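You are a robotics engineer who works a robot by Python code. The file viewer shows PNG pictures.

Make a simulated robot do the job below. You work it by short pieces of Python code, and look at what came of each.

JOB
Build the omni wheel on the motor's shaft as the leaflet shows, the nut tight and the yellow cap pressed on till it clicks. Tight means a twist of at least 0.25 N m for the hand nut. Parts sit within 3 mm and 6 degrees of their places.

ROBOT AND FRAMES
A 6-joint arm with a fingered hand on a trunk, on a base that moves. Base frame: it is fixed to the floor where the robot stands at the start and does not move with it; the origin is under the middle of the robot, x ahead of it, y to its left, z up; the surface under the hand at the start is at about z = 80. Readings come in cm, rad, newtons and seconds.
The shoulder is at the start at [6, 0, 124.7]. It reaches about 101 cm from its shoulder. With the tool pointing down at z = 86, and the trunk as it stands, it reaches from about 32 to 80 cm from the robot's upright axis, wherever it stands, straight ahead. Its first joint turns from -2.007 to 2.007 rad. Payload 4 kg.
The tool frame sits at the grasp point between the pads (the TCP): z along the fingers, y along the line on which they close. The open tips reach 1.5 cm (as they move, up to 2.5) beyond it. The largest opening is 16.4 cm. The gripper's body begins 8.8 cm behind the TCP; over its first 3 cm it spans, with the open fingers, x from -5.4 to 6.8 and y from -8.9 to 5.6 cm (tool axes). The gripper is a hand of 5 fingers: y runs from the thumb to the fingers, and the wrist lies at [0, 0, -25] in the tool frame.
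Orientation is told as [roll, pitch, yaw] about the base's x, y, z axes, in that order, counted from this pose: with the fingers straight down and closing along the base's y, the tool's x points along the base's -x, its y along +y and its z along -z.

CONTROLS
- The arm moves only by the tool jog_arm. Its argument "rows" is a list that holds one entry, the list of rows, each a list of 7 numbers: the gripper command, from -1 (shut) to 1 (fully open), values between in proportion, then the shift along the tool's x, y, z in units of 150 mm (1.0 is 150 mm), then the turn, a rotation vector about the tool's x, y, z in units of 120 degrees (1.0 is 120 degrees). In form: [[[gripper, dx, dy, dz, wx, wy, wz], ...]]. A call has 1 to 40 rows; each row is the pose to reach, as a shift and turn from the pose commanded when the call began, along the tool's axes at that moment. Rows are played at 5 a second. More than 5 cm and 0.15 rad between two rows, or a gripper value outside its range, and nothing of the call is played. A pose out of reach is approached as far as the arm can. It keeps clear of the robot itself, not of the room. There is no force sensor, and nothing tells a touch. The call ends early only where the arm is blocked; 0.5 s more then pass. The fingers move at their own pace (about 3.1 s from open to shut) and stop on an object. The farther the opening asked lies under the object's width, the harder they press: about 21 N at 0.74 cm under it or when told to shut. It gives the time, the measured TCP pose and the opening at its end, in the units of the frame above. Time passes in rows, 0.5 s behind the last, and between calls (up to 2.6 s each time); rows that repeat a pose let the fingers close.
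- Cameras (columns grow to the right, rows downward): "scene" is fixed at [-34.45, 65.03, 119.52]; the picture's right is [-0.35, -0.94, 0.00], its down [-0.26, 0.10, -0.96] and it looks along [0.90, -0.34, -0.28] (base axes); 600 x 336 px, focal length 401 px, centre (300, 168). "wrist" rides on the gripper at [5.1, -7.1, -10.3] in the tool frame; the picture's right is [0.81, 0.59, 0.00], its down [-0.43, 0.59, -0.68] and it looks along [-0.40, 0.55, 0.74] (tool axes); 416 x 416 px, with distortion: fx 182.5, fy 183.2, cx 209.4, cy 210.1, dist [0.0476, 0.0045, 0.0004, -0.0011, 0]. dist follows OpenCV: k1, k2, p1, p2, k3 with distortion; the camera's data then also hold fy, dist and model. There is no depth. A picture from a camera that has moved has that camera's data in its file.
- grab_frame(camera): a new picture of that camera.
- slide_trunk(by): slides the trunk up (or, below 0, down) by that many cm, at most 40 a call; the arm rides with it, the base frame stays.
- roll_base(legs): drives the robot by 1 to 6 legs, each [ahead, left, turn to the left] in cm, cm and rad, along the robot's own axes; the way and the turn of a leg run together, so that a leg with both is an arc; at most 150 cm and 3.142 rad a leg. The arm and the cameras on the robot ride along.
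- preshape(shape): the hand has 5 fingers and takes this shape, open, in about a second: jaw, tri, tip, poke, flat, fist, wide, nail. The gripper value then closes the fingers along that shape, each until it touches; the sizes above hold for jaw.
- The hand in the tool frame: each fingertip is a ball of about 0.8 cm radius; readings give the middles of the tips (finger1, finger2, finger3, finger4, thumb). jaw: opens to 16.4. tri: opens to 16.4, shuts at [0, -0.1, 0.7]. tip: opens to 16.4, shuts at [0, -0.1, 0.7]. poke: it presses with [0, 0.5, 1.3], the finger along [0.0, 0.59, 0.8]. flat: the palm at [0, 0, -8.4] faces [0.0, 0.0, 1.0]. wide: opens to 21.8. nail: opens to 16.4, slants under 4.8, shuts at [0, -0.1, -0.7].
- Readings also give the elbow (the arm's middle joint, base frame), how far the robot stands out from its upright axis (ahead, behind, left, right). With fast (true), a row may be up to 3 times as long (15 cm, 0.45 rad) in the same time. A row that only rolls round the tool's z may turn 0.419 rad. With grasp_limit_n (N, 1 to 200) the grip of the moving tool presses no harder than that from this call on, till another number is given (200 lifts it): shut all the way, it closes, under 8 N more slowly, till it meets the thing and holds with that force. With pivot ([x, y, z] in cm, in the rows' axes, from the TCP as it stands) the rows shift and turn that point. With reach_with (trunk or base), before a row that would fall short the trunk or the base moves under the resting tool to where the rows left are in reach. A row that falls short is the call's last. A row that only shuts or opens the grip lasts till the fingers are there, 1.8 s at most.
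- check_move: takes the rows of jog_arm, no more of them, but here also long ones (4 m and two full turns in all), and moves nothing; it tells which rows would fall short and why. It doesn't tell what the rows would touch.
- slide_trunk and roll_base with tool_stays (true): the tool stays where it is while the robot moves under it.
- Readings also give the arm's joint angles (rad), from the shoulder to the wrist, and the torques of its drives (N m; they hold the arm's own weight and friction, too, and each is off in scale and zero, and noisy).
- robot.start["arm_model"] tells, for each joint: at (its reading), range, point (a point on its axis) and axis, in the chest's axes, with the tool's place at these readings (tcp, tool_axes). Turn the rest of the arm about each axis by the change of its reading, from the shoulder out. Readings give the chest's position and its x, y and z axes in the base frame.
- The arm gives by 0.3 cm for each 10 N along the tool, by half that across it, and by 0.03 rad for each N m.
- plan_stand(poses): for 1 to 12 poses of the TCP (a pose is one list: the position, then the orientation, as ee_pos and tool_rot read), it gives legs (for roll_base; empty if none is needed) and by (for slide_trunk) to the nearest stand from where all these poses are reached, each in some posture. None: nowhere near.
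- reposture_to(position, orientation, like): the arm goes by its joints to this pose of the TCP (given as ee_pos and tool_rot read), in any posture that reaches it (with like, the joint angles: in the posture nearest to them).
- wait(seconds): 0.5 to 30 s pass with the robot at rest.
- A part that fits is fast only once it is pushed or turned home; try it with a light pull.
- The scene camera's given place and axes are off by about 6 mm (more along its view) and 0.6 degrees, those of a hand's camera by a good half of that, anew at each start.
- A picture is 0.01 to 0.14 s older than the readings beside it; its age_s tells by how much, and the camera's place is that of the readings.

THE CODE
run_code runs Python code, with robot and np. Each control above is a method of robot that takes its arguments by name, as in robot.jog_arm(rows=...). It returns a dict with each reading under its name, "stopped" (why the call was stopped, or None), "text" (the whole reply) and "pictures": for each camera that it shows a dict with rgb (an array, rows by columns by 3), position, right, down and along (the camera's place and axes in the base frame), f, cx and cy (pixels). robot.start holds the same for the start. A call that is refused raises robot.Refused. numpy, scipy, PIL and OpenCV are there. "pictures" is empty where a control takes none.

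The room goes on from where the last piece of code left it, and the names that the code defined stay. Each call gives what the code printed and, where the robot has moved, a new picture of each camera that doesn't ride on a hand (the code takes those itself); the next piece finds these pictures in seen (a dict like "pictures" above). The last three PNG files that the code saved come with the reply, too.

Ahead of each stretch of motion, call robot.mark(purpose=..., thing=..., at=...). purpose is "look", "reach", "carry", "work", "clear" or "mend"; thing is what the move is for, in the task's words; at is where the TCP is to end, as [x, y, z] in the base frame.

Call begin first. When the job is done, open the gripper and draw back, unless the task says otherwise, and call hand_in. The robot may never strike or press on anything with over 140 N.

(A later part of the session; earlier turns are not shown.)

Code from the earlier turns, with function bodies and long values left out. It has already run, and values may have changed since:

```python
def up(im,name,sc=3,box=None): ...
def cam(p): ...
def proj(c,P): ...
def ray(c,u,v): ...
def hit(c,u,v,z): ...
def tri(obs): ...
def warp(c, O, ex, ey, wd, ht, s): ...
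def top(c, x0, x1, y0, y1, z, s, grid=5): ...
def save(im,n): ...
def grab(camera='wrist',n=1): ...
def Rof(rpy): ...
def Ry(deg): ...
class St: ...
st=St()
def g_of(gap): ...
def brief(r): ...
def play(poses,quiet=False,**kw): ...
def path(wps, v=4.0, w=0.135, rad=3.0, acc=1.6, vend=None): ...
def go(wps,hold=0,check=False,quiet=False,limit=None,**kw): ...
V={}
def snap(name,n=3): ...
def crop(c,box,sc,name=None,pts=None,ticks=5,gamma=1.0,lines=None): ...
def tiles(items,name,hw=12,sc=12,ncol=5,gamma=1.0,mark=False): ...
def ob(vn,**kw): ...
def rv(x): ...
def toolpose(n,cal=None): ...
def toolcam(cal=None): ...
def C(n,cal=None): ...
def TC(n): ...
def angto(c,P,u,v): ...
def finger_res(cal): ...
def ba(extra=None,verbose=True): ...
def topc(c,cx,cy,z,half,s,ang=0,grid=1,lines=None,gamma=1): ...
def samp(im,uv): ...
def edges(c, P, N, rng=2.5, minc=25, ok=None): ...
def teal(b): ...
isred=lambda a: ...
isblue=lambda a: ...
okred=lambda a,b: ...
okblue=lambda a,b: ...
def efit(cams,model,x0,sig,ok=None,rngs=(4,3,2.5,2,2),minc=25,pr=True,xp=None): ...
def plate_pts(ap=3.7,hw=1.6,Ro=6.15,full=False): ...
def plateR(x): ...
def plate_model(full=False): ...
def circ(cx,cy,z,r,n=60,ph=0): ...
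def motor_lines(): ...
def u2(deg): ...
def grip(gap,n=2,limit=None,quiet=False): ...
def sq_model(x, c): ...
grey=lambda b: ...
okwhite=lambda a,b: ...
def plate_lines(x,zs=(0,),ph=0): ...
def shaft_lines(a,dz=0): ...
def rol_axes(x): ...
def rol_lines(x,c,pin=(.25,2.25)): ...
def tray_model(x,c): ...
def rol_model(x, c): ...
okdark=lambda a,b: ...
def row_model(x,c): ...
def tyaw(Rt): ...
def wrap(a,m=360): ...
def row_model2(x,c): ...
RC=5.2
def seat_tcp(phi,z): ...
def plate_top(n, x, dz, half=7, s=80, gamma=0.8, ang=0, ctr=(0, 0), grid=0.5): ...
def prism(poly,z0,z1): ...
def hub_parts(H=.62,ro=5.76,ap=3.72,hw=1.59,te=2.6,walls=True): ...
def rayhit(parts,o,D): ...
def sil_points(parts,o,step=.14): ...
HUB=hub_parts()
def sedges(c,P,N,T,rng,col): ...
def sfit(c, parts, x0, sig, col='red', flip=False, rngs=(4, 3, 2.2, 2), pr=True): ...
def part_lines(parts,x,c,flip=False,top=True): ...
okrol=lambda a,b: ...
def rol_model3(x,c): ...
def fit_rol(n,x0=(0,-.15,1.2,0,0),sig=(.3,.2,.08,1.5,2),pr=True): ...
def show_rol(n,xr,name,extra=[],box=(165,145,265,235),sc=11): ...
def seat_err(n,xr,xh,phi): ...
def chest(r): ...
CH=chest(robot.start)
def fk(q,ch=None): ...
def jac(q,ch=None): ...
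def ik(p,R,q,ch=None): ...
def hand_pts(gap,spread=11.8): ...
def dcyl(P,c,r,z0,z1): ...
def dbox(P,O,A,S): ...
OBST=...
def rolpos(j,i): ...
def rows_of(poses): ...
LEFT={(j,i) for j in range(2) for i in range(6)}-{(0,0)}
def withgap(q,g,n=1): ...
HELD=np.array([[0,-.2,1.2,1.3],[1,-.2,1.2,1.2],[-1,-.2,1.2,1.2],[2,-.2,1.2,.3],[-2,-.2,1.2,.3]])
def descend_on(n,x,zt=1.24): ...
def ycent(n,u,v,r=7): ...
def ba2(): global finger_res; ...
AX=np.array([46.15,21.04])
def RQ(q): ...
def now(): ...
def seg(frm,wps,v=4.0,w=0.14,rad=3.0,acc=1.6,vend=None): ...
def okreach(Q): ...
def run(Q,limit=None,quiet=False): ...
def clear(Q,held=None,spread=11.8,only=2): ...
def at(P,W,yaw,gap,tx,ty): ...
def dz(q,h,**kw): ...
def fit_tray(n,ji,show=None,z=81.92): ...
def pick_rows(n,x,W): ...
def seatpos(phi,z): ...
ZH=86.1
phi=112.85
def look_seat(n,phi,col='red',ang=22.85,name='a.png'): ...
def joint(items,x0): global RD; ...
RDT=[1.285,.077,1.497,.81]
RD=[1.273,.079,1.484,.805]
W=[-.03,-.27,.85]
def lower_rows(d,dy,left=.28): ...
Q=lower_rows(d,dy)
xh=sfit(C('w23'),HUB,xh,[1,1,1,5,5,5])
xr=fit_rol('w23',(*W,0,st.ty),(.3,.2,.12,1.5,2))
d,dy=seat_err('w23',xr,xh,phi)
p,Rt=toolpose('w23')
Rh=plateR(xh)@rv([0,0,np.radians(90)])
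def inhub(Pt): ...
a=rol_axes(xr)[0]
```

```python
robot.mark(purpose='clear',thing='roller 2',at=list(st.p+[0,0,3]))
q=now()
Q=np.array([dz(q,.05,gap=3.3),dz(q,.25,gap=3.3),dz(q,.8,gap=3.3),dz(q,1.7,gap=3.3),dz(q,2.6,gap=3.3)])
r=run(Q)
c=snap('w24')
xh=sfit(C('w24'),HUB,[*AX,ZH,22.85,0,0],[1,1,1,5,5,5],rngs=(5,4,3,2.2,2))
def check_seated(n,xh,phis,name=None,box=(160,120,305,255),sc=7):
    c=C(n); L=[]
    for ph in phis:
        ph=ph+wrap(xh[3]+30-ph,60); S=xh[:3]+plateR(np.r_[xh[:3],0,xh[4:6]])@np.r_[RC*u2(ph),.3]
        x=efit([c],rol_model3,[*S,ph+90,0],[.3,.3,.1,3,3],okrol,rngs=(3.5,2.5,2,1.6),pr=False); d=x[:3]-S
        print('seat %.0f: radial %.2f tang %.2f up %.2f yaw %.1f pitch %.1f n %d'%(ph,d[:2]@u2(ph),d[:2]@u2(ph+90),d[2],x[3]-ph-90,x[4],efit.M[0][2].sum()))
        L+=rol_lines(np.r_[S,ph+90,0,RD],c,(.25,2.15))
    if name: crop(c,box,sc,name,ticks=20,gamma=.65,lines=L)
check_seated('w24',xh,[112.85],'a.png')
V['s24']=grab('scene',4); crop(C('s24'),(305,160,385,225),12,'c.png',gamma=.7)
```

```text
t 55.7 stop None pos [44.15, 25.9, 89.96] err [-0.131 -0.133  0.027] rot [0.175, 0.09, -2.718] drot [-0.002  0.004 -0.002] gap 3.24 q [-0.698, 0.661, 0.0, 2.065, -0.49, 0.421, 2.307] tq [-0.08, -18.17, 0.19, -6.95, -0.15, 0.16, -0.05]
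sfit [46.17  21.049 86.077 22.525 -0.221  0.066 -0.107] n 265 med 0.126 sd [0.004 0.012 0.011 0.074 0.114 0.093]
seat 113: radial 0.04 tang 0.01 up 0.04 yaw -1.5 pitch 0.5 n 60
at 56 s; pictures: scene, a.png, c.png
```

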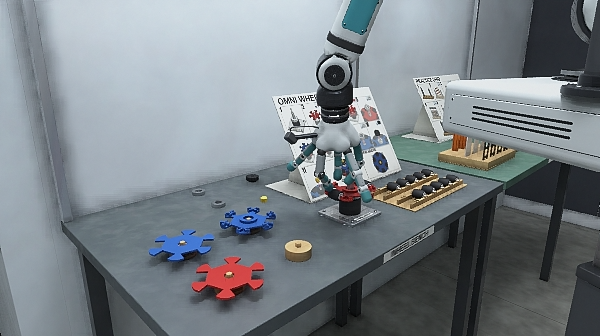

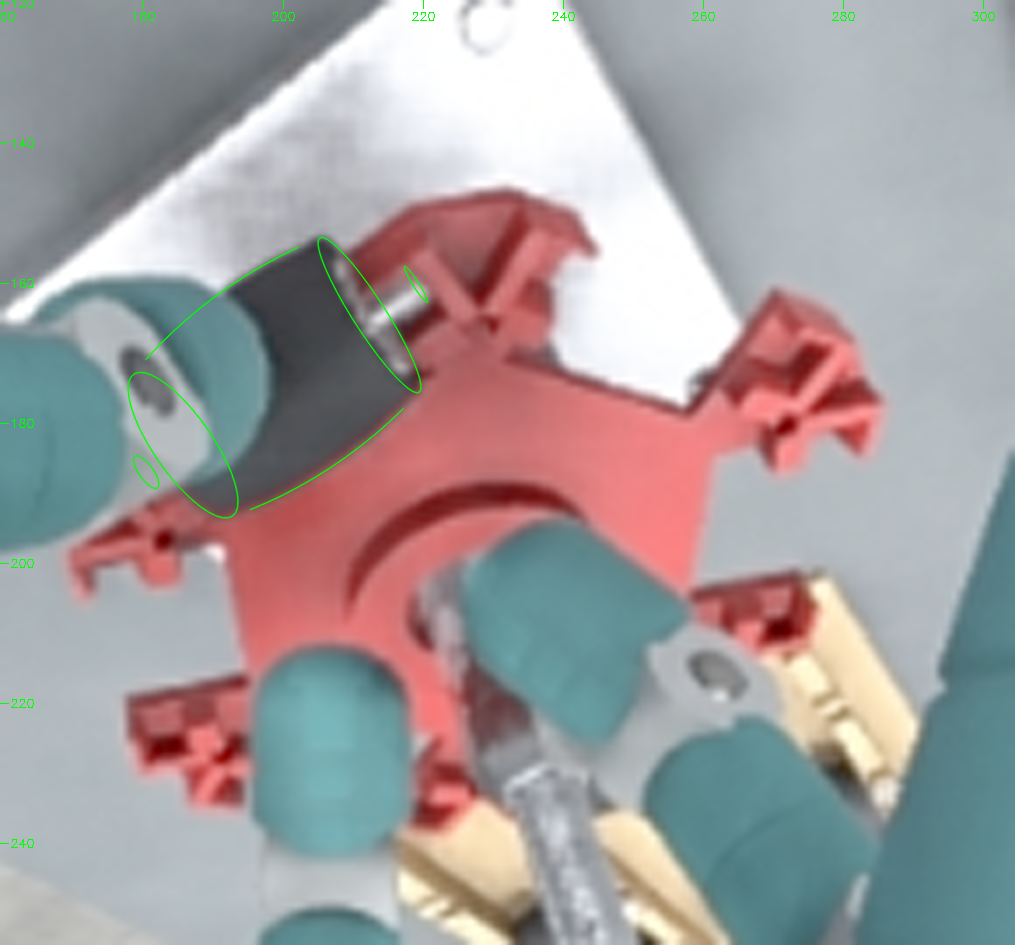

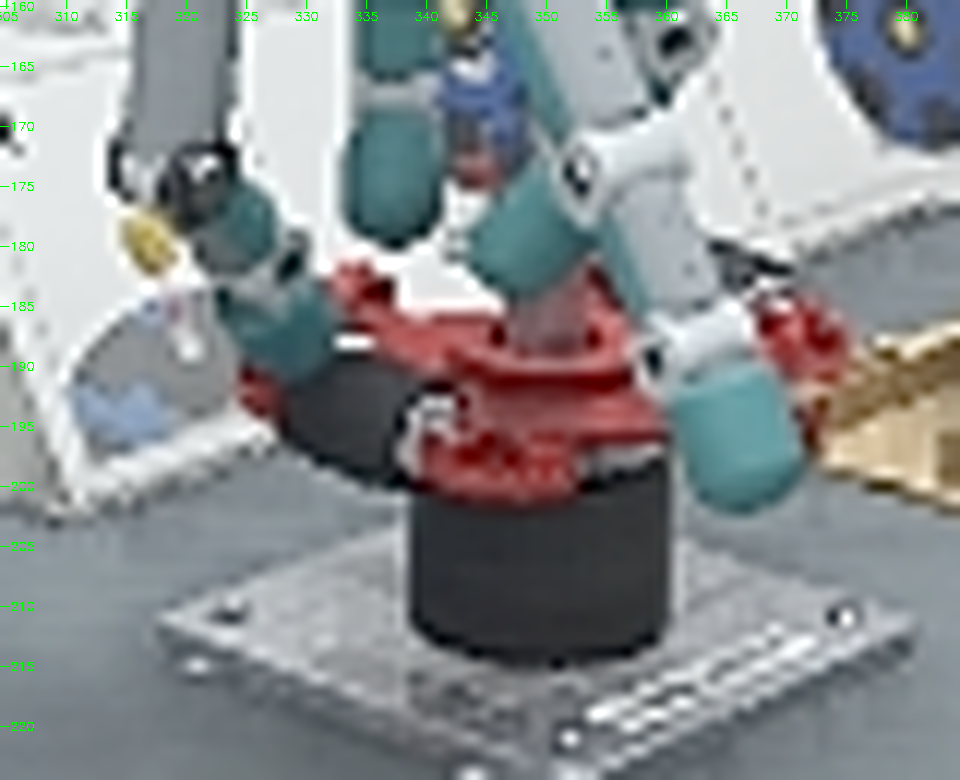

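```python
LEFT-={(1,0)}
def qsol(q,ch=None):
    az=np.arctan2(q[1]-(ch or CH)[0][1],q[0]-6-(ch or CH)[0][0]); g=np.array([-az,.7,2.0,0,.45,az-np.radians(q[3])-np.pi/2])
    q0=np.array(q,float)
    for f in np.linspace(0,1,5):
        q0[5:7]=np.array(q[5:7])*f; g=ik(q0[:3],RQ(q0),g,ch)
    return g
for ph,yw in ((52.85,-217.15),(172.85,-97.15),(-7.15,82.85),(-127.15,-37.15)):
    for tx,ty in ((-10,0),(-15,0),(-18,0),(-18,5.5),(-18,-5.5)):
        q=at(seatpos(ph,ZH+.5),W,yw,2.4,tx,ty); H=hand_pts(3.3); P=H[:,:3]@RQ(q).T+q[:3]
        print(ph,tx,ty,qsol(q),'leaf %.1f'%(OBST['leaflet'](P)-H[:,3]).min())
for k,yw,ty in (((0,1),-157.4,0),((1,1),-157.4,5.5),((0,5),22.6,0),((1,5),22.6,-5.5)):
    print(k,qsol(at(rolpos(*k),W,yw,3.3,-10,ty)))
```

```text
52.85 -10 0 [-0.557  0.873  1.715 -0.094  0.719  2.853] leaf 0.9
52.85 -15 0 [-0.571  0.92   1.632 -0.12   0.84   2.882] leaf 0.7
52.85 -18 0 [-0.579  0.95   1.579 -0.132  0.913  2.895] leaf 0.5
52.85 -18 5.5 [-0.62   0.937  1.611 -0.24   0.88   3.004] leaf 0.9
52.85 -18 -5.5 [-0.539  0.969  1.543 -0.032  0.957  2.796] leaf 0.2
172.85 -10 0 [-0.626  0.654  2.244 -0.804  0.165  1.54 ] leaf 13.4
172.85 -15 0 [-0.667  0.652  2.286 -1.477  0.186  2.25 ] leaf 13.6
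172.85 -18 0 [-0.693  0.656  2.308 -1.742  0.231  2.54 ] leaf 13.8
172.85 -18 5.5 [-0.643  0.645  2.356 -2.38   0.211  3.122] leaf 14.0
172.85 -18 -5.5 [-0.738  0.676  2.252 -1.321  0.311  2.166] leaf 13.6
-7.15 -10 0 [-0.382  0.861  1.741  0.132  0.696 -2.742] leaf 2.8
-7.15 -15 0 [-0.363  0.905  1.664  0.168  0.812 -2.784] leaf 2.6
-7.15 -18 0 [-0.352  0.934  1.615  0.185  0.882 -2.803] leaf 2.4
-7.15 -18 5.5 [-0.391  0.957  1.568  0.085  0.939 -2.703] leaf 2.5
-7.15 -18 -5.5 [-0.313  0.916  1.658  0.297  0.836 -2.919] leaf 2.4
-127.15 -10 0 [-0.376  0.644  2.273  0.881  0.117 -1.417] leaf 13.3
-127.15 -15 0 [-0.344  0.64   2.323  1.858  0.148 -2.424] leaf 13.6
-127.15 -18 0 [-0.323  0.643  2.349  2.138  0.208 -2.724] leaf 13.8
-127.15 -18 5.5 [-0.266  0.659  2.306  1.632  0.267 -2.28 ] leaf 13.3
-127.15 -18 -5.5 [-0.386  0.637  2.384 -0.363 -0.213 -0.154] leaf 14.0
(0, 1) [-0.095  0.812  2.13  -0.852  0.222  2.106]
(1, 1) [-0.13   0.869  1.964 -0.706  0.221  1.982]
(0, 5) [ 0.396  0.987  1.653  0.207  0.636 -2.537]
(1, 5) [ 0.329  1.059  1.491  0.32   0.659 -2.546]
at 56 s; pictures: none, as the robot has not moved
```

```python
WG=[-.05,-.25,1.0]
def to_tray(cur,yaw,ty,via,label,tx=-10,**kw):
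    G=at(rolpos(*cur),WG,yaw,3.3,tx,ty)
    Q=seg(now(),via+[dz(G,7),dz(G,2.8)],**{**dict(rad=[2.5]+[5]*(len(via)-1)+[3],acc=1.3,vend=1),**kw}); clear(Q,only=1.5); okreach(Q)
    return Q,G
cur=(0,1); q=now()
Q,G=to_tray(cur,-157.4,0,[dz(q,96.3-q[2]),(46,13,96.3,-157.4,3.3,-10,2)],'roller 3')
robot.mark(purpose='reach',thing='roller 3',at=list(G[:3]))
r=run(Q); c=snap('w25'); RD=RDT; x=fit_tray('w25',cur,'a.png',81.86); RD=RDH=[1.273,.079,1.484,.805]
```

```text
shaft [1.2, 1.2, 2.0, 2.0, 1.5, 3.1, 5.2, 7.3, 8.3, 9.2, 8.9, 8.5, 8.4]
rows [21.8, 22.7, 23.4, 20.8, 18.0, 15.2, 12.3, 9.5, 7.3, 5.0, 2.7, 1.3, 0.9]
t 58.8 stop None pos [47.68, -0.39, 85.81] err [-0.052 -0.285  0.122] rot [0.173, -0.002, -2.748] drot [ 0.001  0.002 -0.001] gap 3.22 q [-0.091, 0.717, 0.0, 2.171, -0.7, 0.258, 1.944] tq [-0.38, -17.98, 0.03, -4.7, -0.19, 0.05, -0.04]
fit [47.454 -0.119 81.86  22.099 -0.   ] n 59 med 0.103 sd [0.008 0.006 0.002 0.371 0.01 ]
vs nominal [-0.034  0.058  0.   ] in tool [-0.218 -1.     3.936]
at 59 s; pictures: scene, a.png
```

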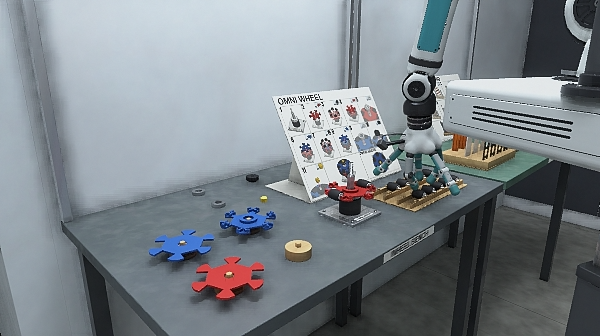

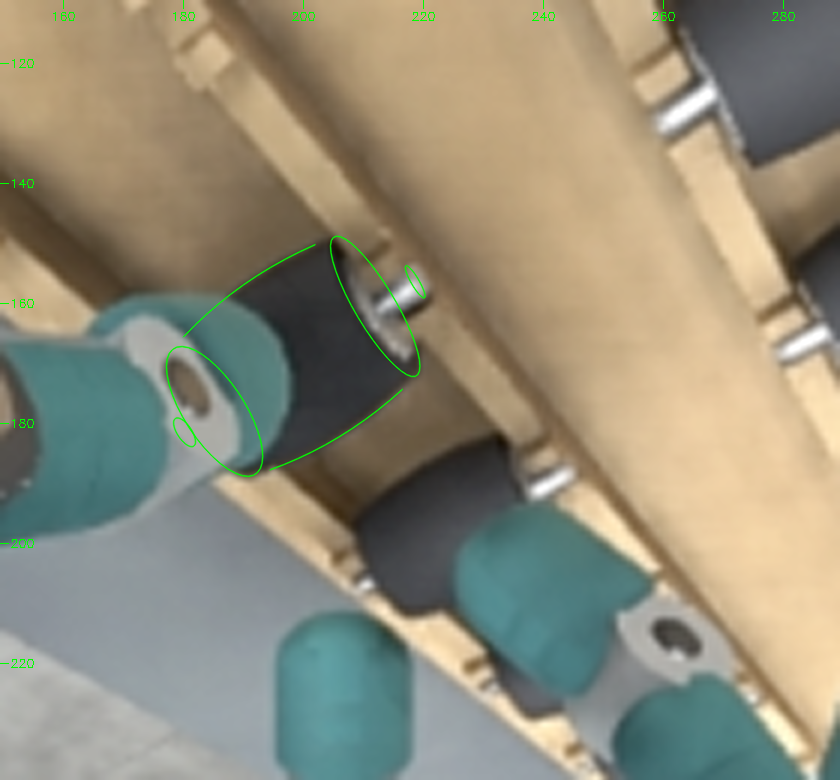

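```python
NV=[25]
def nv(): NV[0]+=1; return 'w%d'%NV[0]
def pick(x,Wt=(-.08,-.2,1.06)):
    global W
    Q=pick_rows('w%d'%NV[0],x,list(Wt)); r=run(Q,limit=6)
    n=nv(); snap(n); xr=fit_rol(n,(-.03,-.27,Wt[2]-.1,0,st.ty),(.3,.2,.12,1.5,2)); W=[xr[0],-.29,xr[2]]
    return r['finger_gap']>2.3 and xr[2]<1.2
def carry_rows(phi,yaw,tx,via,**kw):
    H=at(seatpos(phi,ZH+2.2),W,yaw,1.7,tx,st.ty); q=now()
    Q=seg(q,[dz(q,5)]+via(H)+[H],**{**dict(rad=[2,5,2.5],v=3.5,acc=.9,vend=.7),**kw}); clear(Q,HELD,10.3,1.2); okreach(Q)
    return Q,H
ok=pick(x); print(ok)
if ok:
    phi=52.85; LEFT-={cur}
    Q,H=carry_rows(phi,phi+90-360,-13,lambda H:[(48,12,97,-195,1.7,-11,0),dz(H,97-H[2])])
```

```text
target [  47.487    0.108   82.717 -157.741    3.3    -10.       0.   ]
t 61.6 stop None pos [47.46, -0.08, 82.79] err [-0.027 -0.188  0.073] rot [0.173, 0.002, -2.754] drot [ 0.002 -0.001 -0.001] gap 2.3 q [-0.096, 0.799, 0.0, 2.143, -0.853, 0.222, 2.117] tq [0.45, -17.45, 0.19, -3.73, -0.24, 0.0, -0.01]
fit [ 0.073 -0.14   0.953 -0.251  0.105] n 28 med 0.109 sd [0.04  0.046 0.062 0.752 0.855]
False
at 62 s; pictures: scene
```

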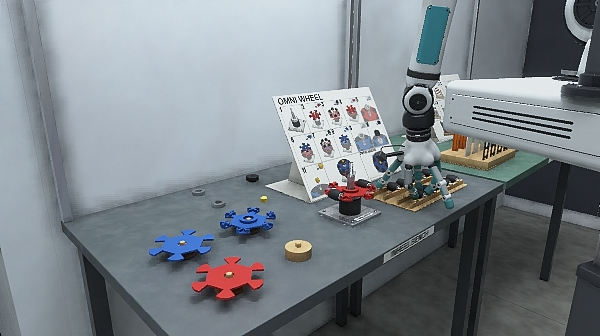

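```python
print(st.r['fingertips'])
phi=52.85; LEFT-={cur}
Q,H=carry_rows(phi,phi+90-360,-13,lambda H:[(48,12,97,-195,1.7,-11,0),dz(H,97-H[2])])
robot.mark(purpose='carry',thing='roller 3',at=list(dz(H,-1.7)[:3]))
q=now(); r=run(np.array([dz(q,.4),dz(q,1.2),dz(q,2.2)]))
n=nv(); snap(n); xr=fit_rol(n,(*W,0,st.ty),(.3,.2,.12,1.5,2)); show_rol(n,xr,'a.png')
```

```text
[[10.1, -3.14, -0.15], [1.23, 1.71, 0.73], [-1.17, 1.69, 0.7], [-10.01, -3.27, -0.07], [-0.09, -1.75, 0.76]]
wheel [4.7, 5.8, 7.8, 7.0, 6.3, 6.1, 6.4, 6.5, 6.8, 6.8, 6.7, 4.6, 2.2, 0.5, -0.6, -0.9]
rows [0.8, 1.5, 3.1, 5.8, 7.6, 9.8, 12.2, 14.6, 16.6, 18.3, 20.0, 19.9, 18.8, 18.1, 17.8, 17.7]
table [0.5, 2.0, 4.4, 6.7, 8.7, 10.6, 12.5, 13.7, 14.2, 14.2, 14.1, 12.0, 9.6, 7.9, 6.8, 6.5]
t 62.6 stop None pos [47.31, 0.03, 84.89] err [-0.177 -0.078 -0.027] rot [0.173, 0.0, -2.753] drot [0.001 0.001 0.   ] gap 2.26 q [-0.096, 0.742, 0.0, 2.168, -0.747, 0.246, 2.005] tq [0.55, -17.6, 0.16, -5.02, -0.07, 0.22, -0.06]
fit [ 0.099 -0.167  1.041 -1.297  0.823] n 37 med 0.066 sd [0.035 0.028 0.056 0.746 0.759]
at 63 s; pictures: scene, a.png
```

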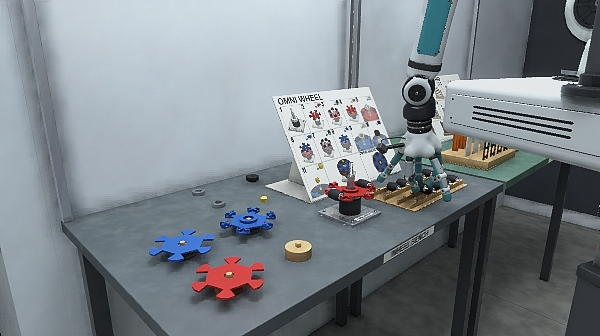

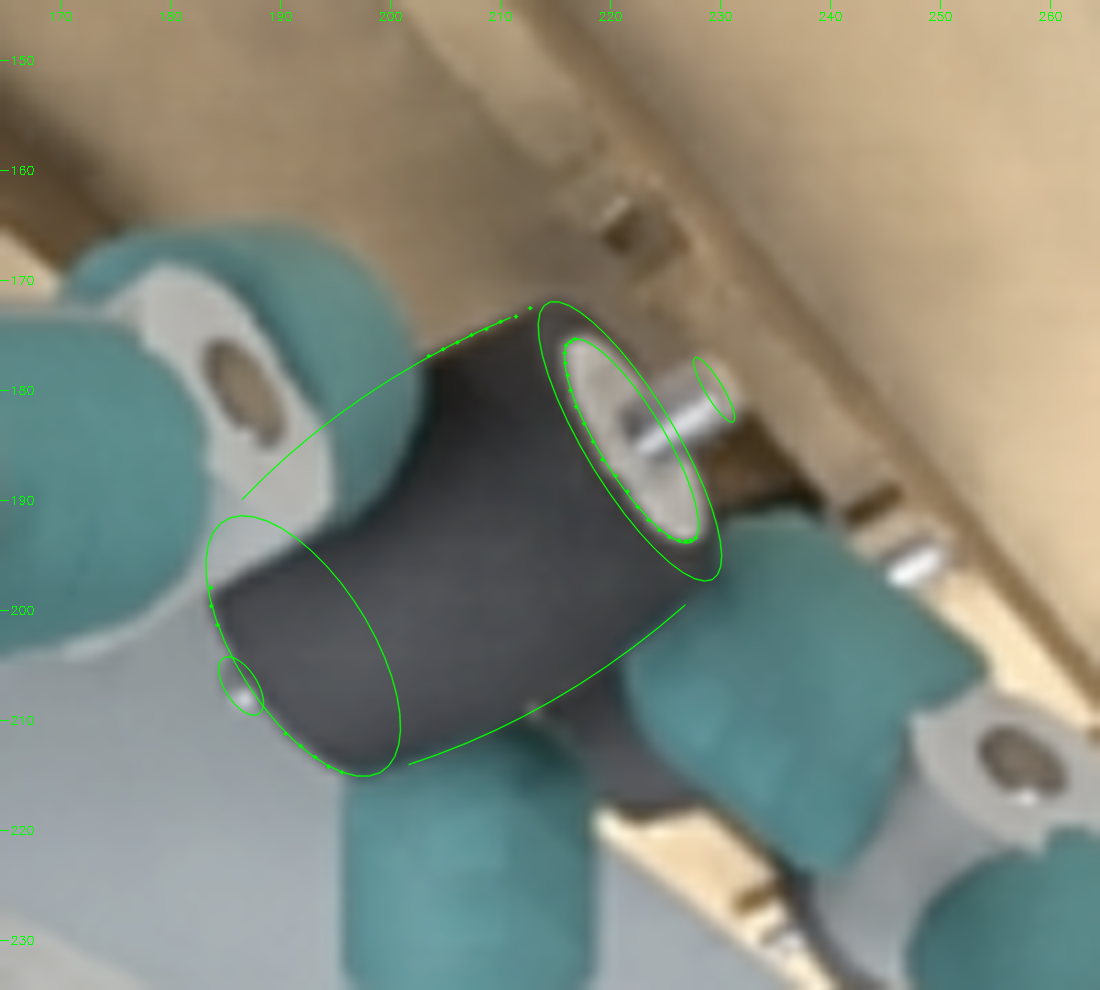

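```python
W=[.08,-.19,1.03]
H=at(seatpos(phi,ZH+2.2),W,phi+90-360+1,1.7,-13,0); q=now()
Q=seg(q,[dz(q,3.5),(48,12,97,-195,1.7,-11,0),dz(H,97-H[2]),H],rad=[2,5,2.5],v=3.5,acc=1.0,vend=.7); clear(Q,HELD,10.3,1.2)
r=run(Q)
def look_seat(phi,col='red',ang=22.85,name='a.png'):
    n=nv(); c=snap(n); xh=sfit(C(n),HUB,[*AX,ZH,ang,0,0],[1,1,1,5,3,3],col=col,rngs=(5,4,3,2.2,2)); xr=fit_rol(n,(*W,0,st.ty),(.3,.2,.1,1.5,2)); d,dy=seat_err(n,xr,xh,phi)
    show_rol(n,xr,name,part_lines(HUB,xh,C(n)),box=(160,140,305,255),sc=7)
    return d,dy,xh,xr
d,dy,xh,xr=look_seat(phi)
```

```text
wheel [6.4, 7.8, 7.9, 6.9, 6.4, 6.4, 6.5, 6.6, 6.8, 6.8, 6.6, 4.3, 2.1, 0.4, -0.5, -0.9]
t 66.1 stop None pos [49.3, 25.14, 89.36] err [-0.123 -0.249  0.014] rot [0.229, -0.003, 2.514] drot [0.    0.004 0.003] gap 2.21 q [-0.565, 0.848, 0.0, 1.696, -0.112, 0.812, 2.85] tq [0.35, -22.8, 0.23, -7.63, -0.22, 0.25, -0.03]
sfit [46.202 21.028 86.15  22.595 -0.38   0.029 -0.183] n 134 med 0.134 sd [0.02  0.021 0.022 0.099 0.15  0.126]
fit [ 0.095 -0.194  1.07  -0.246 -0.8  ] n 29 med 0.095 sd [0.031 0.034 0.051 0.607 0.885]
to go [-0.013  0.252 -1.917] radial 0.193 tangential 0.164 dyaw -1.88 pitch 0.61
at 66 s; pictures: scene, a.png
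```

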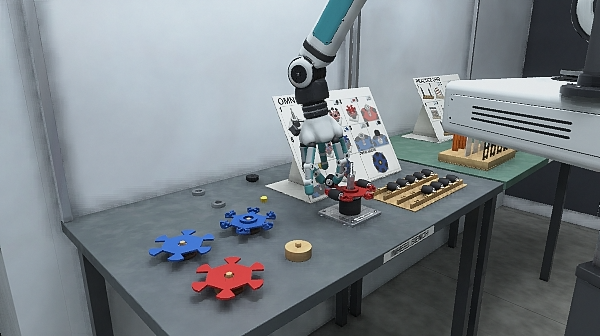

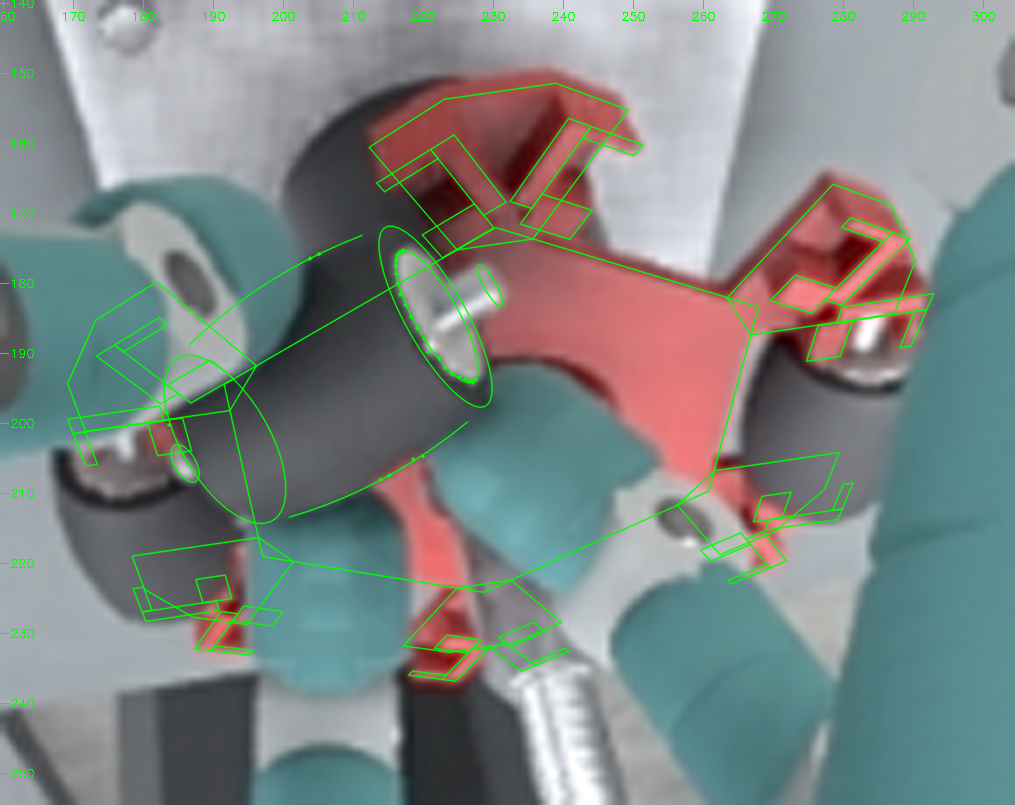

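```python
def lower_rows(d,dy,left=.2):
    q=now(); q[:2]+=d[:2]; q[3]+=np.clip(.75*(dy-.3),-2,2); h=d[2]+left
    A=seg(now(),[dz(q,-min(.4,-h/3))],v=.5,acc=.5,vend=.3); B=seg(A[-1],[dz(q,h)],v=.5,acc=.45,vend=.25)
    return np.r_[A,B]
Q=lower_rows(d,dy); print(len(Q)); r=run(Q)
d,dy,xh,xr=look_seat(phi)
```

```text
7
t 67.8 stop None pos [49.27, 25.58, 87.6] err [-0.14  -0.062 -0.029] rot [0.23, -0.003, 2.481] drot [-0.001  0.004 -0.001] gap 2.21 q [-0.567, 0.89, 0.0, 1.67, -0.103, 0.799, 2.882] tq [0.47, -23.03, 0.14, -7.58, -0.21, 0.25, -0.01]
sfit [46.128 20.989 86.037 22.394 -0.205  0.222 -0.093] n 122 med 0.184 sd [0.021 0.014 0.018 0.107 0.144 0.121]
fit [ 0.115 -0.22   1.035 -0.469 -1.644] n 35 med 0.107 sd [0.03  0.031 0.047 0.568 0.873]
to go [-0.123 -0.142 -0.358] radial -0.188 tangential 0.010 dyaw -0.60 pitch 1.36
at 68 s; pictures: scene, a.png
```

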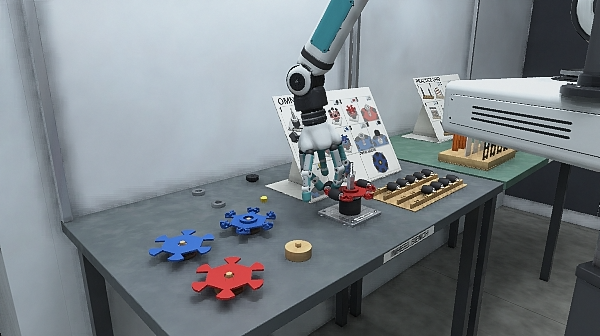

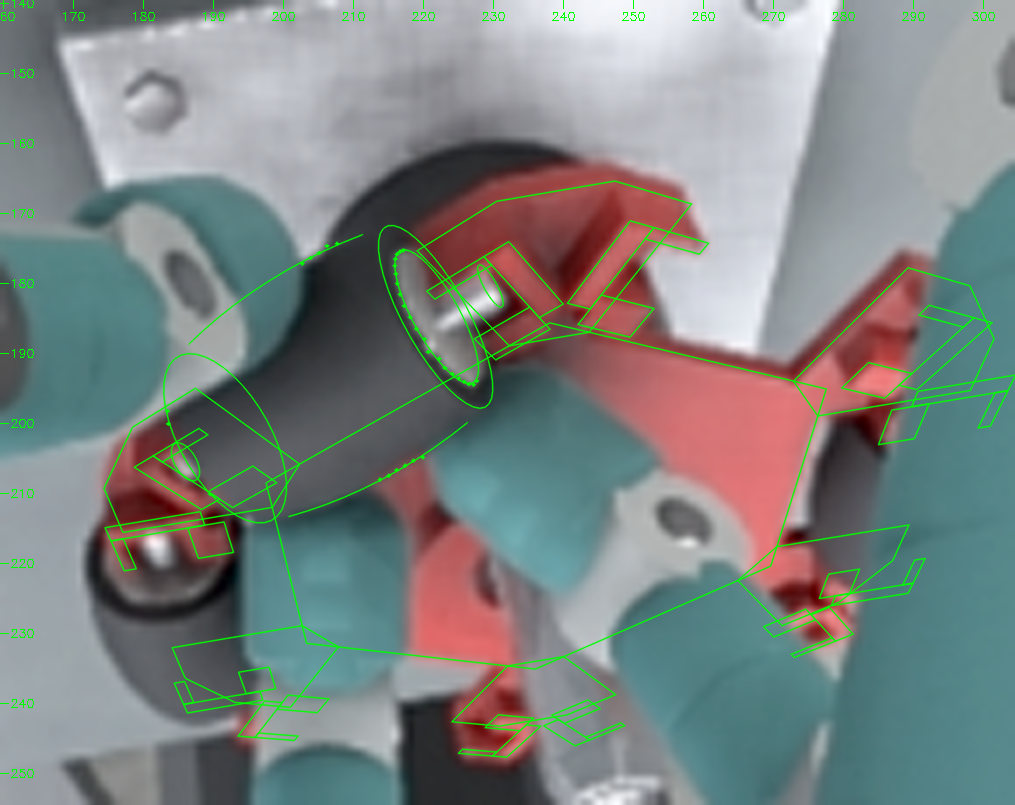

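```python
q=now(); q[:2]+=.75*d[:2]
r=run(np.array([dz(q,-.05),dz(q,-.14)]))
d,dy,xh,xr=look_seat(phi)
```

```text
t 68.3 stop None pos [49.16, 25.43, 87.46] err [-0.158 -0.105 -0.029] rot [0.23, -0.003, 2.481] drot [-0.001  0.004 -0.001] gap 2.19 q [-0.567, 0.892, 0.0, 1.674, -0.105, 0.796, 2.882] tq [0.46, -22.36, 0.24, -7.81, -0.16, 0.31, -0.07]
sfit [46.255 21.077 86.228 22.897  0.211  0.064 -0.087] n 114 med 0.141 sd [0.021 0.014 0.019 0.106 0.179 0.111]
fit [ 0.114 -0.222  1.03  -0.694 -1.005] n 34 med 0.143 sd [0.032 0.033 0.048 0.591 0.915]
to go [-0.032 -0.053 -0.157] radial -0.061 tangential -0.006 dyaw -0.31 pitch 0.75
at 68 s; pictures: scene, a.png
```

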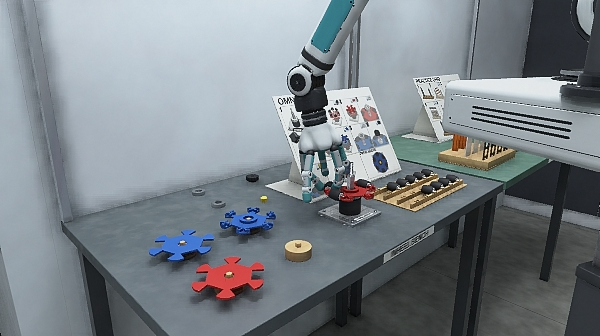

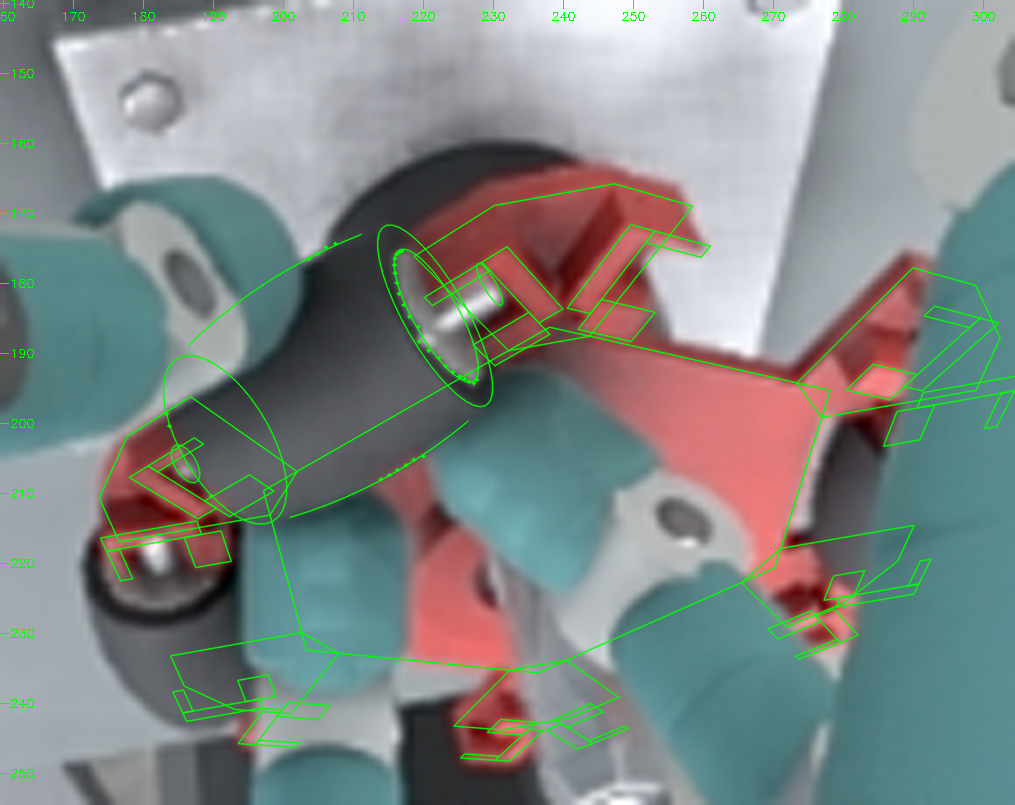

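```python
def release(label):
    q=now(); robot.mark(purpose='clear',thing=label,at=list(q[:3]+[0,0,2.6]))
    r=run(np.array([dz(q,0,gap=3.3),dz(q,.2,gap=3.3),dz(q,.8,gap=3.3),dz(q,1.7,gap=3.3),dz(q,2.6,gap=3.3)]),quiet=True)
def look_placed(phi,col='red',ang=22.85,name='b.png'):
    n=nv(); snap(n); xh=sfit(C(n),HUB,[*AX,ZH,ang,0,0],[1,1,.1,5,5,5],col=col,rngs=(5,4,3,2.2,2)); check_seated(n,xh,[phi],name)
def look_tray(cur,name='a.png'):
    global RD
    n=nv(); snap(n); RD=RDT; x=fit_tray(n,cur,name,81.86); RD=RDH; return x
def release_rows():
    q=now(); return np.array([dz(q,0,gap=3.3),dz(q,.15,gap=3.3)])
def rel_and_go(label,nxt,cur,yaw,ty,via,tx=-10,**kw):
    q=now(); robot.mark(purpose='clear',thing=label,at=list(q[:3]))
    run(release_rows(),quiet=True)
    n=nv(); snap(n); crop(V[n],(160,140,305,255),6,'b.png',gamma=.65,ticks=20)
    Q,G=to_tray(cur,yaw,ty,via(now()),nxt,tx,**kw)
    robot.mark(purpose='reach',thing=nxt,at=list(G[:3])); run(Q)
    V['s']=grab('scene',3); crop(C('s'),(305,150,480,225),7,'c.png',gamma=.7,ticks=20)
    return look_tray(cur)
cur=(0,2)
x=rel_and_go('roller 3','roller 4',cur,-157.4,0,lambda q:[dz(q,96.3-q[2]),(49.5,12,96.3,-190,3.3,-11,0)])
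```

```text
shaft [1.4, 1.4, 1.9, 2.0, 2.9, 3.9, 5.6, 7.4, 10.2, 12.0, 13.3, 13.3, 13.0, 13.0]
wheel [-0.2, 1.4, 4.7, 6.6, 6.6, 6.5, 6.3, 6.8, 8.1, 10.0, 12.2, 11.1, 10.1, 9.8]
leaflet [1.3, 2.4, 4.2, 5.5, 6.0, 6.7, 7.3, 7.7, 8.2, 8.9, 9.4, 8.8, 8.0, 7.8]
rows [18.1, 18.8, 20.5, 20.1, 17.3, 14.9, 12.6, 10.6, 9.0, 7.3, 5.1, 2.8, 1.3, 0.9]
t 73.3 stop None pos [49.23, -4.62, 85.87] err [-0.27  -0.269  0.182] rot [0.171, 0.0, -2.75] drot [ 0.003  0.001 -0.003] gap 3.23 q [0.019, 0.733, 0.0, 2.126, -0.642, 0.264, 1.78] tq [0.48, -18.3, 0.17, -5.33, -0.13, 0.03, -0.05]
fit [49.326 -4.556 81.86  22.317  0.   ] n 60 med 0.1 sd [0.007 0.006 0.002 0.35  0.01 ]
vs nominal [ 0.07  -0.132 -0.   ] in tool [-0.041 -0.964  3.875]
at 73 s; pictures: scene, b.png, c.png, a.png
```

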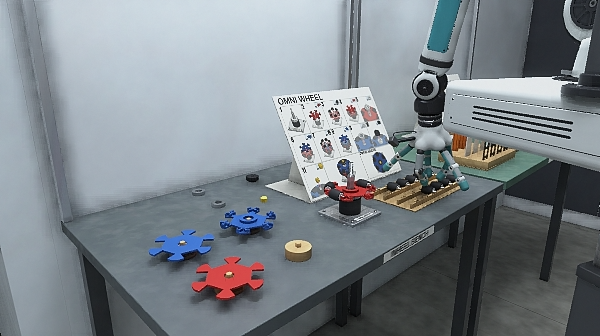

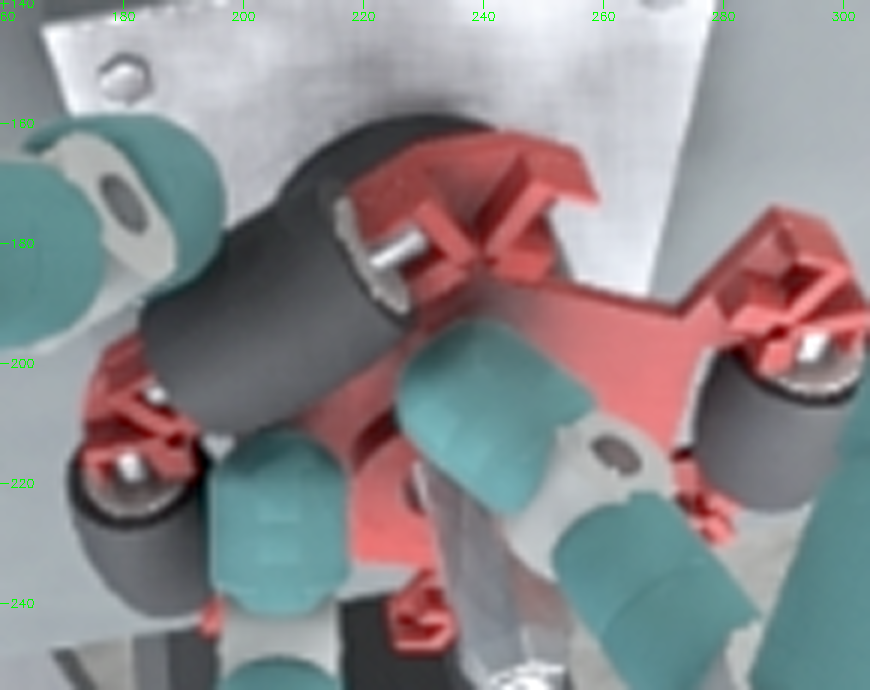

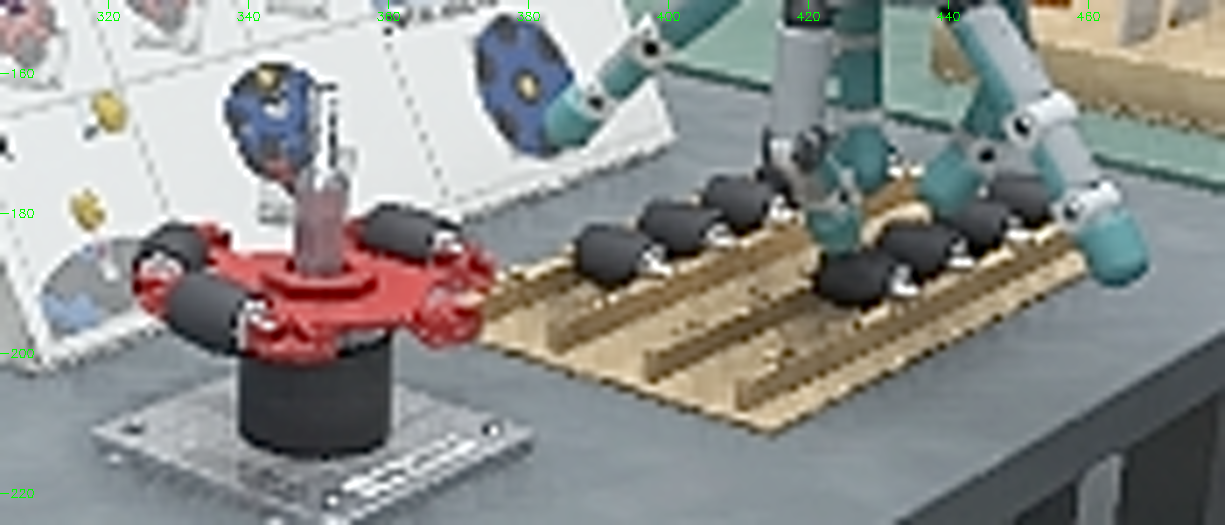

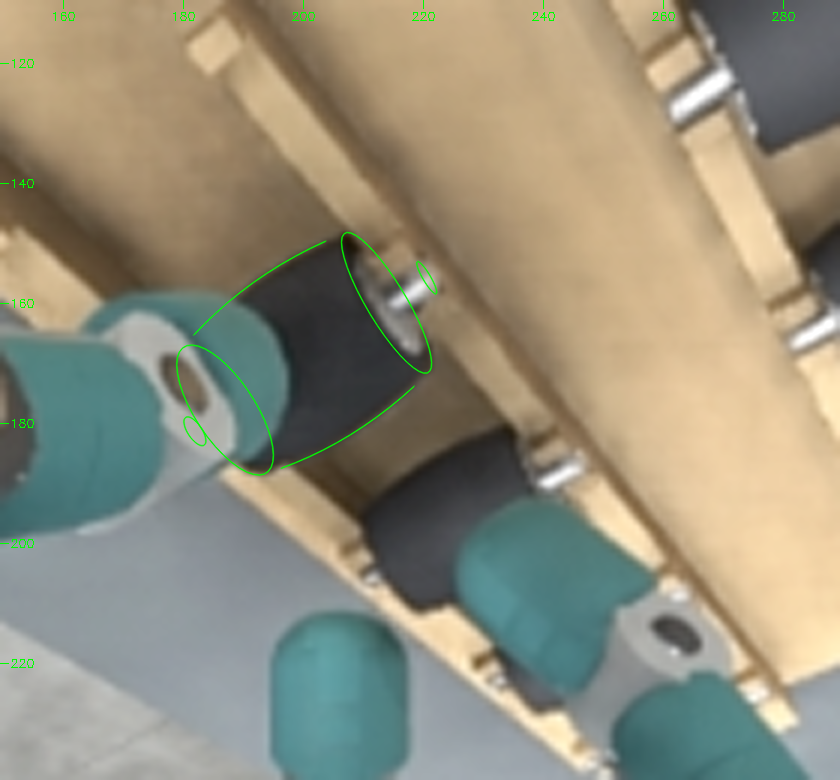

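```python
def lag(mean):
    p,_=toolpose('w%d'%NV[0],dict(v={})); e=(p+np.array(st.r['ee_pos']))/2-st.p
    return .7*(e-np.array(mean))
def pick(x,Wt=(-.08,-.2,1.0)):
    global W
    x=x.copy(); x[:2]+=lag((-.17,-.15,0))[:2]
    Q=pick_rows('w%d'%NV[0],x,list(Wt)); r=run(Q,limit=6)
    n=nv(); snap(n); xr=fit_rol(n,(-.03,-.27,Wt[2]-.1,0,st.ty),(.3,.2,.12,1.5,2)); W=[xr[0],xr[1]-.03,xr[2]]
    return r['finger_gap']>2.2 and xr[2]<1.12
OFF=np.array([.14,.11,0]); AX=np.array([46.18,21.04])
ok=pick(x); print(ok); LEFT-={cur}
phi=172.85
Q,H=carry_rows(phi,phi+90-360,-10,lambda H:[(43,8,93.5,-125,1.7,-10,0),dz(H,93.5-H[2])+[-1.5,0,0,0,0,0,0]],rad=[2,6,2.5])
print(np.array([qsol(q) for q in Q])[:,3:].T)
```

```text
target [  49.455   -4.247   82.724 -157.54     3.3    -10.       0.   ]
t 76.2 stop None pos [49.29, -4.35, 82.87] err [-0.165 -0.103  0.146] rot [0.173, 0.0, -2.752] drot [ 0.001  0.001 -0.002] gap 2.46 q [0.012, 0.815, 0.0, 2.094, -0.773, 0.225, 1.923] tq [0.72, -17.15, 0.08, -3.71, -0.01, 0.34, -0.09]
fit [-0.149 -0.177  0.966 -0.042  0.71 ] n 31 med 0.09 sd [0.047 0.051 0.071 0.734 0.906]
True
shaft [12.7, 12.8, 12.7, 10.5, 8.7, 6.3, 2.2, -0.5, 2.6, 2.3, 1.7, 2.2, 1.5, 1.2, 1.1]
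wheel [8.4, 9.2, 10.5, 9.9, 5.9, 2.9, 3.1, 3.8, 3.5, 3.3, 3.3, 2.0, 0.4, -0.6, -0.9]
rows [0.0, 0.5, 2.4, 4.3, 7.3, 9.4, 11.7, 14.1, 16.1, 18.2, 20.3, 20.5, 19.5, 18.9, 18.7]
table [0.5, 2.0, 4.4, 6.2, 7.5, 8.8, 9.8, 10.5, 10.7, 10.7, 10.7, 9.4, 7.8, 6.8, 6.5]
[[-0.755 -0.691 -0.611 -0.608 -0.62  -0.613 -0.597 -0.578 -0.561 -0.54  -0.514 -0.54  -0.606 -0.651 -0.666]
 [ 0.236  0.254  0.282  0.276  0.262  0.255  0.253  0.252  0.252  0.253  0.257  0.238  0.212  0.198  0.194]
 [ 1.907  1.841  1.751  1.693  1.643  1.579  1.514  1.456  1.405  1.352  1.294  1.292  1.349  1.389  1.404]]
at 76 s; pictures: scene
```

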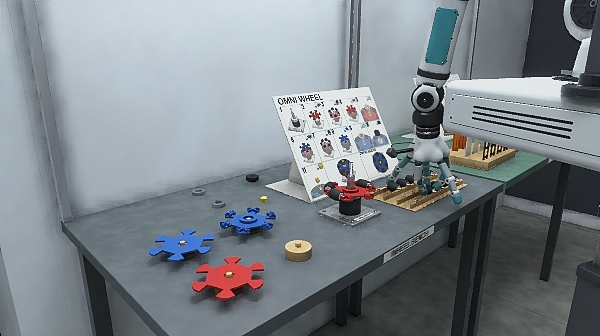

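```python
def fine(Q): 
    return np.concatenate([np.linspace(a,b,4,endpoint=False) for a,b in zip(Q[:-1],Q[1:])])
def minclear(Q,held=None,spread=11.8,keys=('shaft','leaflet')):
    out={}
    for k in keys:
        m=99
        for q in fine(Q):
            Hh=hand_pts(q[4],spread)
            if held is not None: Hh=np.r_[Hh,held]
            m=min(m,(OBST[k](Hh[:,:3]@RQ(q).T+q[:3])-Hh[:,3]).min())
        out[k]=round(float(m),2)
    return out
Q,H=carry_rows(phi,phi+90-360,-10,lambda H:[(44,9,96.5,-125,1.7,-10,0),dz(H,96.5-H[2])],rad=[2,6,3.5])
mc=minclear(Q,HELD,10.3); print(mc); assert mc['shaft']>.8
robot.mark(purpose='carry',thing='roller 4',at=list(dz(H,-1.7)[:3]))
r=run(Q); d,dy,xh,xr=look_seat(phi); print(lag((-.14,-.11,0)))
```

```text
shaft [12.7, 12.8, 12.8, 11.0, 9.4, 7.8, 4.2, 1.1, 1.6, 3.6, 2.6, 1.9, 1.2, 1.1, 1.1, 1.1]
wheel [8.4, 9.2, 10.5, 10.6, 7.2, 4.8, 5.1, 6.3, 6.4, 6.3, 6.2, 4.5, 2.2, 0.4, -0.6, -0.9]
rows [0.0, 0.4, 2.4, 4.6, 7.5, 9.6, 12.1, 14.6, 16.7, 18.7, 20.9, 20.8, 19.8, 19.2, 18.8, 18.7]
table [0.5, 2.0, 4.4, 6.5, 8.3, 10.1, 11.8, 12.9, 13.6, 13.7, 13.6, 11.9, 9.6, 7.8, 6.8, 6.5]
{'shaft': 0.86, 'leaflet': 7.47}
t 80.1 stop None pos [41.03, 21.63, 89.35] err [-0.185 -0.31   0.062] rot [0.176, -0.003, -1.695] drot [-0.003 -0.001  0.001] gap 2.41 q [-0.625, 0.592, 0.0, 2.272, -0.677, 0.192, 1.41] tq [0.73, -16.28, 0.09, -5.74, -0.2, -0.07, 0.02]
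sfit [46.241 20.987 86.174 23.349 -0.383  0.469  0.126] n 103 med 0.172 sd [0.039 0.01  0.035 0.11  0.147 0.223]
fit [-0.173 -0.235  1.057  2.682  3.21 ] n 40 med 0.085 sd [0.03  0.031 0.044 0.64  0.84 ]
to go [-0.059  0.1   -1.858] radial 0.070 tangential -0.093 dyaw 3.61 pitch -2.84
[ 0.03  -0.13   0.068]
at 80 s; pictures: scene, a.png
```

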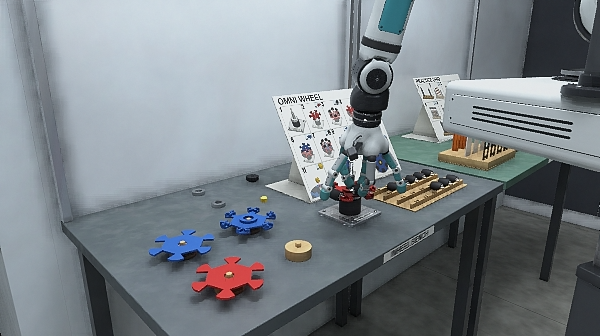

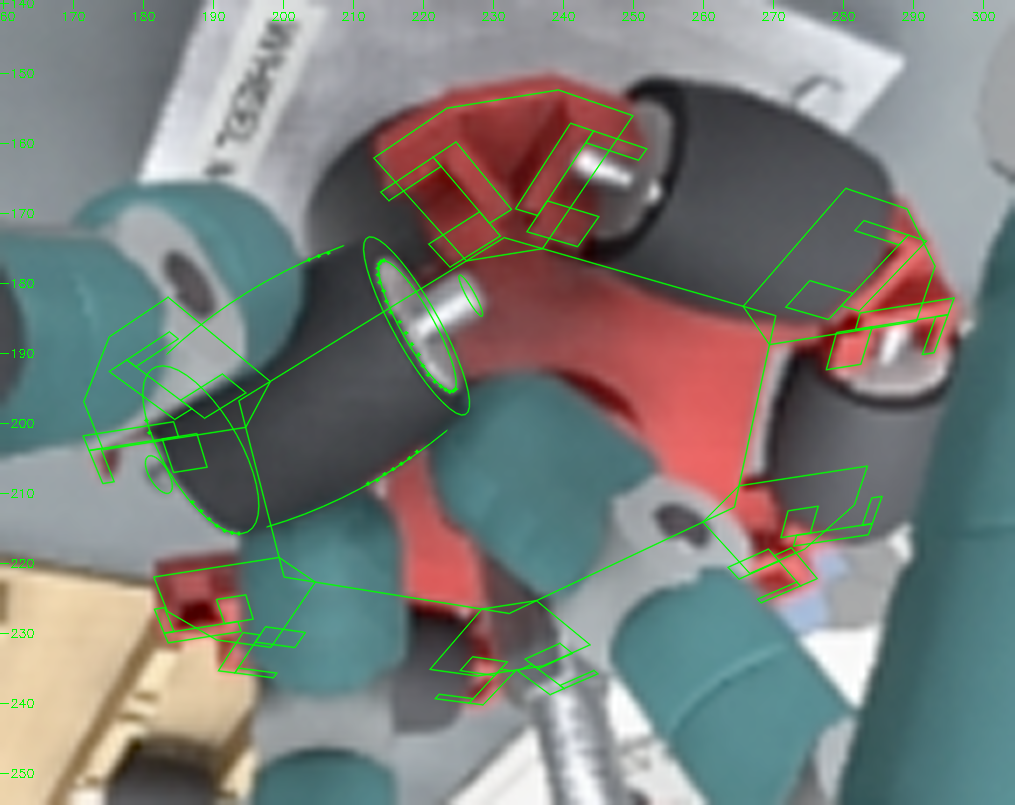

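```python
def lower_rows(d,dy,left=.17):
    q=now(); q[:2]+=d[:2]+lag((-.14,-.11,0))[:2]; q[3]+=np.clip(.8*(dy-.3),-3,3); h=d[2]+left
    A=seg(now(),[dz(q,-min(.4,-h/3))],v=.5,acc=.5,vend=.3); B=seg(A[-1],[dz(q,h)],v=.5,acc=.45,vend=.25)
    return np.r_[A,B]
W=list(xr[:3])
Q=lower_rows(d,dy); print(len(Q)); r=run(Q)
d,dy,xh,xr=look_seat(phi)
```

```text
6
t 81.4 stop None pos [41.14, 21.76, 88.13] err [-0.045 -0.151  0.53 ] rot [0.177, 0.004, -1.652] drot [ 0.004 -0.003 -0.003] gap 2.46 q [-0.621, 0.627, 0.0, 2.264, -0.791, 0.155, 1.478] tq [0.47, -11.0, 0.12, -2.03, 0.07, 0.41, -0.02]
sfit [46.273 20.89  86.392 23.922  0.818 -7.106 -0.143] n 103 med 0.159 sd [0.022 0.012 0.021 0.116 0.171 0.183]
Traceback (most recent call last):
  File "code56", line 7, in look_seat
    n=nv(); c=snap(n); xh=sfit(C(n),HUB,[*AX,ZH,ang,0,0],[1,1,1,5,3,3],col=col,rngs=(5,4,3,2.2,2)); xr=fit_rol(n,(*W,0,st.ty),(.3,.2,.1,1.5,2)); d,dy=seat_err(n,xr,xh,phi)
                                                                                                       ~~~~~~~^^^^^^^^^^^^^^^^^^^^^^^^^^^^^^^^^
  File "code30", line 17, in fit_rol
    return efit([TC(n)],rol_model3,x0[:5],sig,okrol,rngs=(3.5,2.5,2,1.6,1.6),pr=pr)
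  File "code12", line 37, in efit
    s=least_squares(f,x,loss='cauchy',f_scale=1.5,x_scale=sig); x=s.x
  File "code12", line 35, in f
    r.append((np.sum((proj(c,model(x,c)[0])-m)*n,1)/.3)[g])
                      ~~~~~~~~~~~~~~~~~~~~~^~
ValueError: operands could not be broadcast together with shapes (82,2) (87,2)
at 81 s; pictures: scene
```

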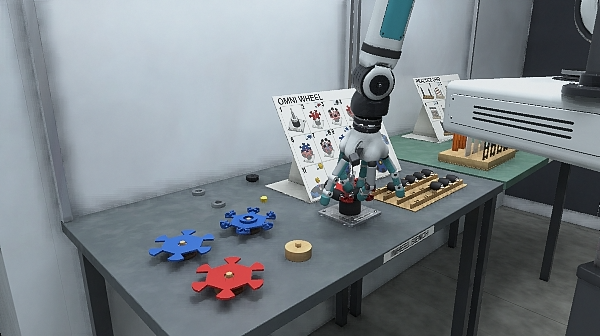

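```python
n='w%d'%NV[0]
xh=sfit(C(n),HUB,[46.27,20.89,86.39,23.9,.8,-7.1],[1,1,1,5,5,5])
crop(V[n],(160,140,305,255),8,'a.png',gamma=.6,ticks=10)
V['s']=grab('scene',4); crop(C('s'),(305,150,395,225),12,'c.png',gamma=.7,ticks=20)
print(st.r['fingertips'])
up(V[n]['rgb'],'b.png',2.5)
```

```text
sfit [46.289 20.886 86.371 23.953  0.672 -7.003 -0.126] n 108 med 0.157 sd [0.02  0.01  0.019 0.11  0.153 0.154]
[[8.82, -2.87, 0.5], [1.27, 1.67, 0.77], [-1.15, 1.68, 0.65], [-8.88, -2.94, 0.46], [-0.05, -1.8, 0.58]]
at 81 s; pictures: a.png, c.png, b.png
```

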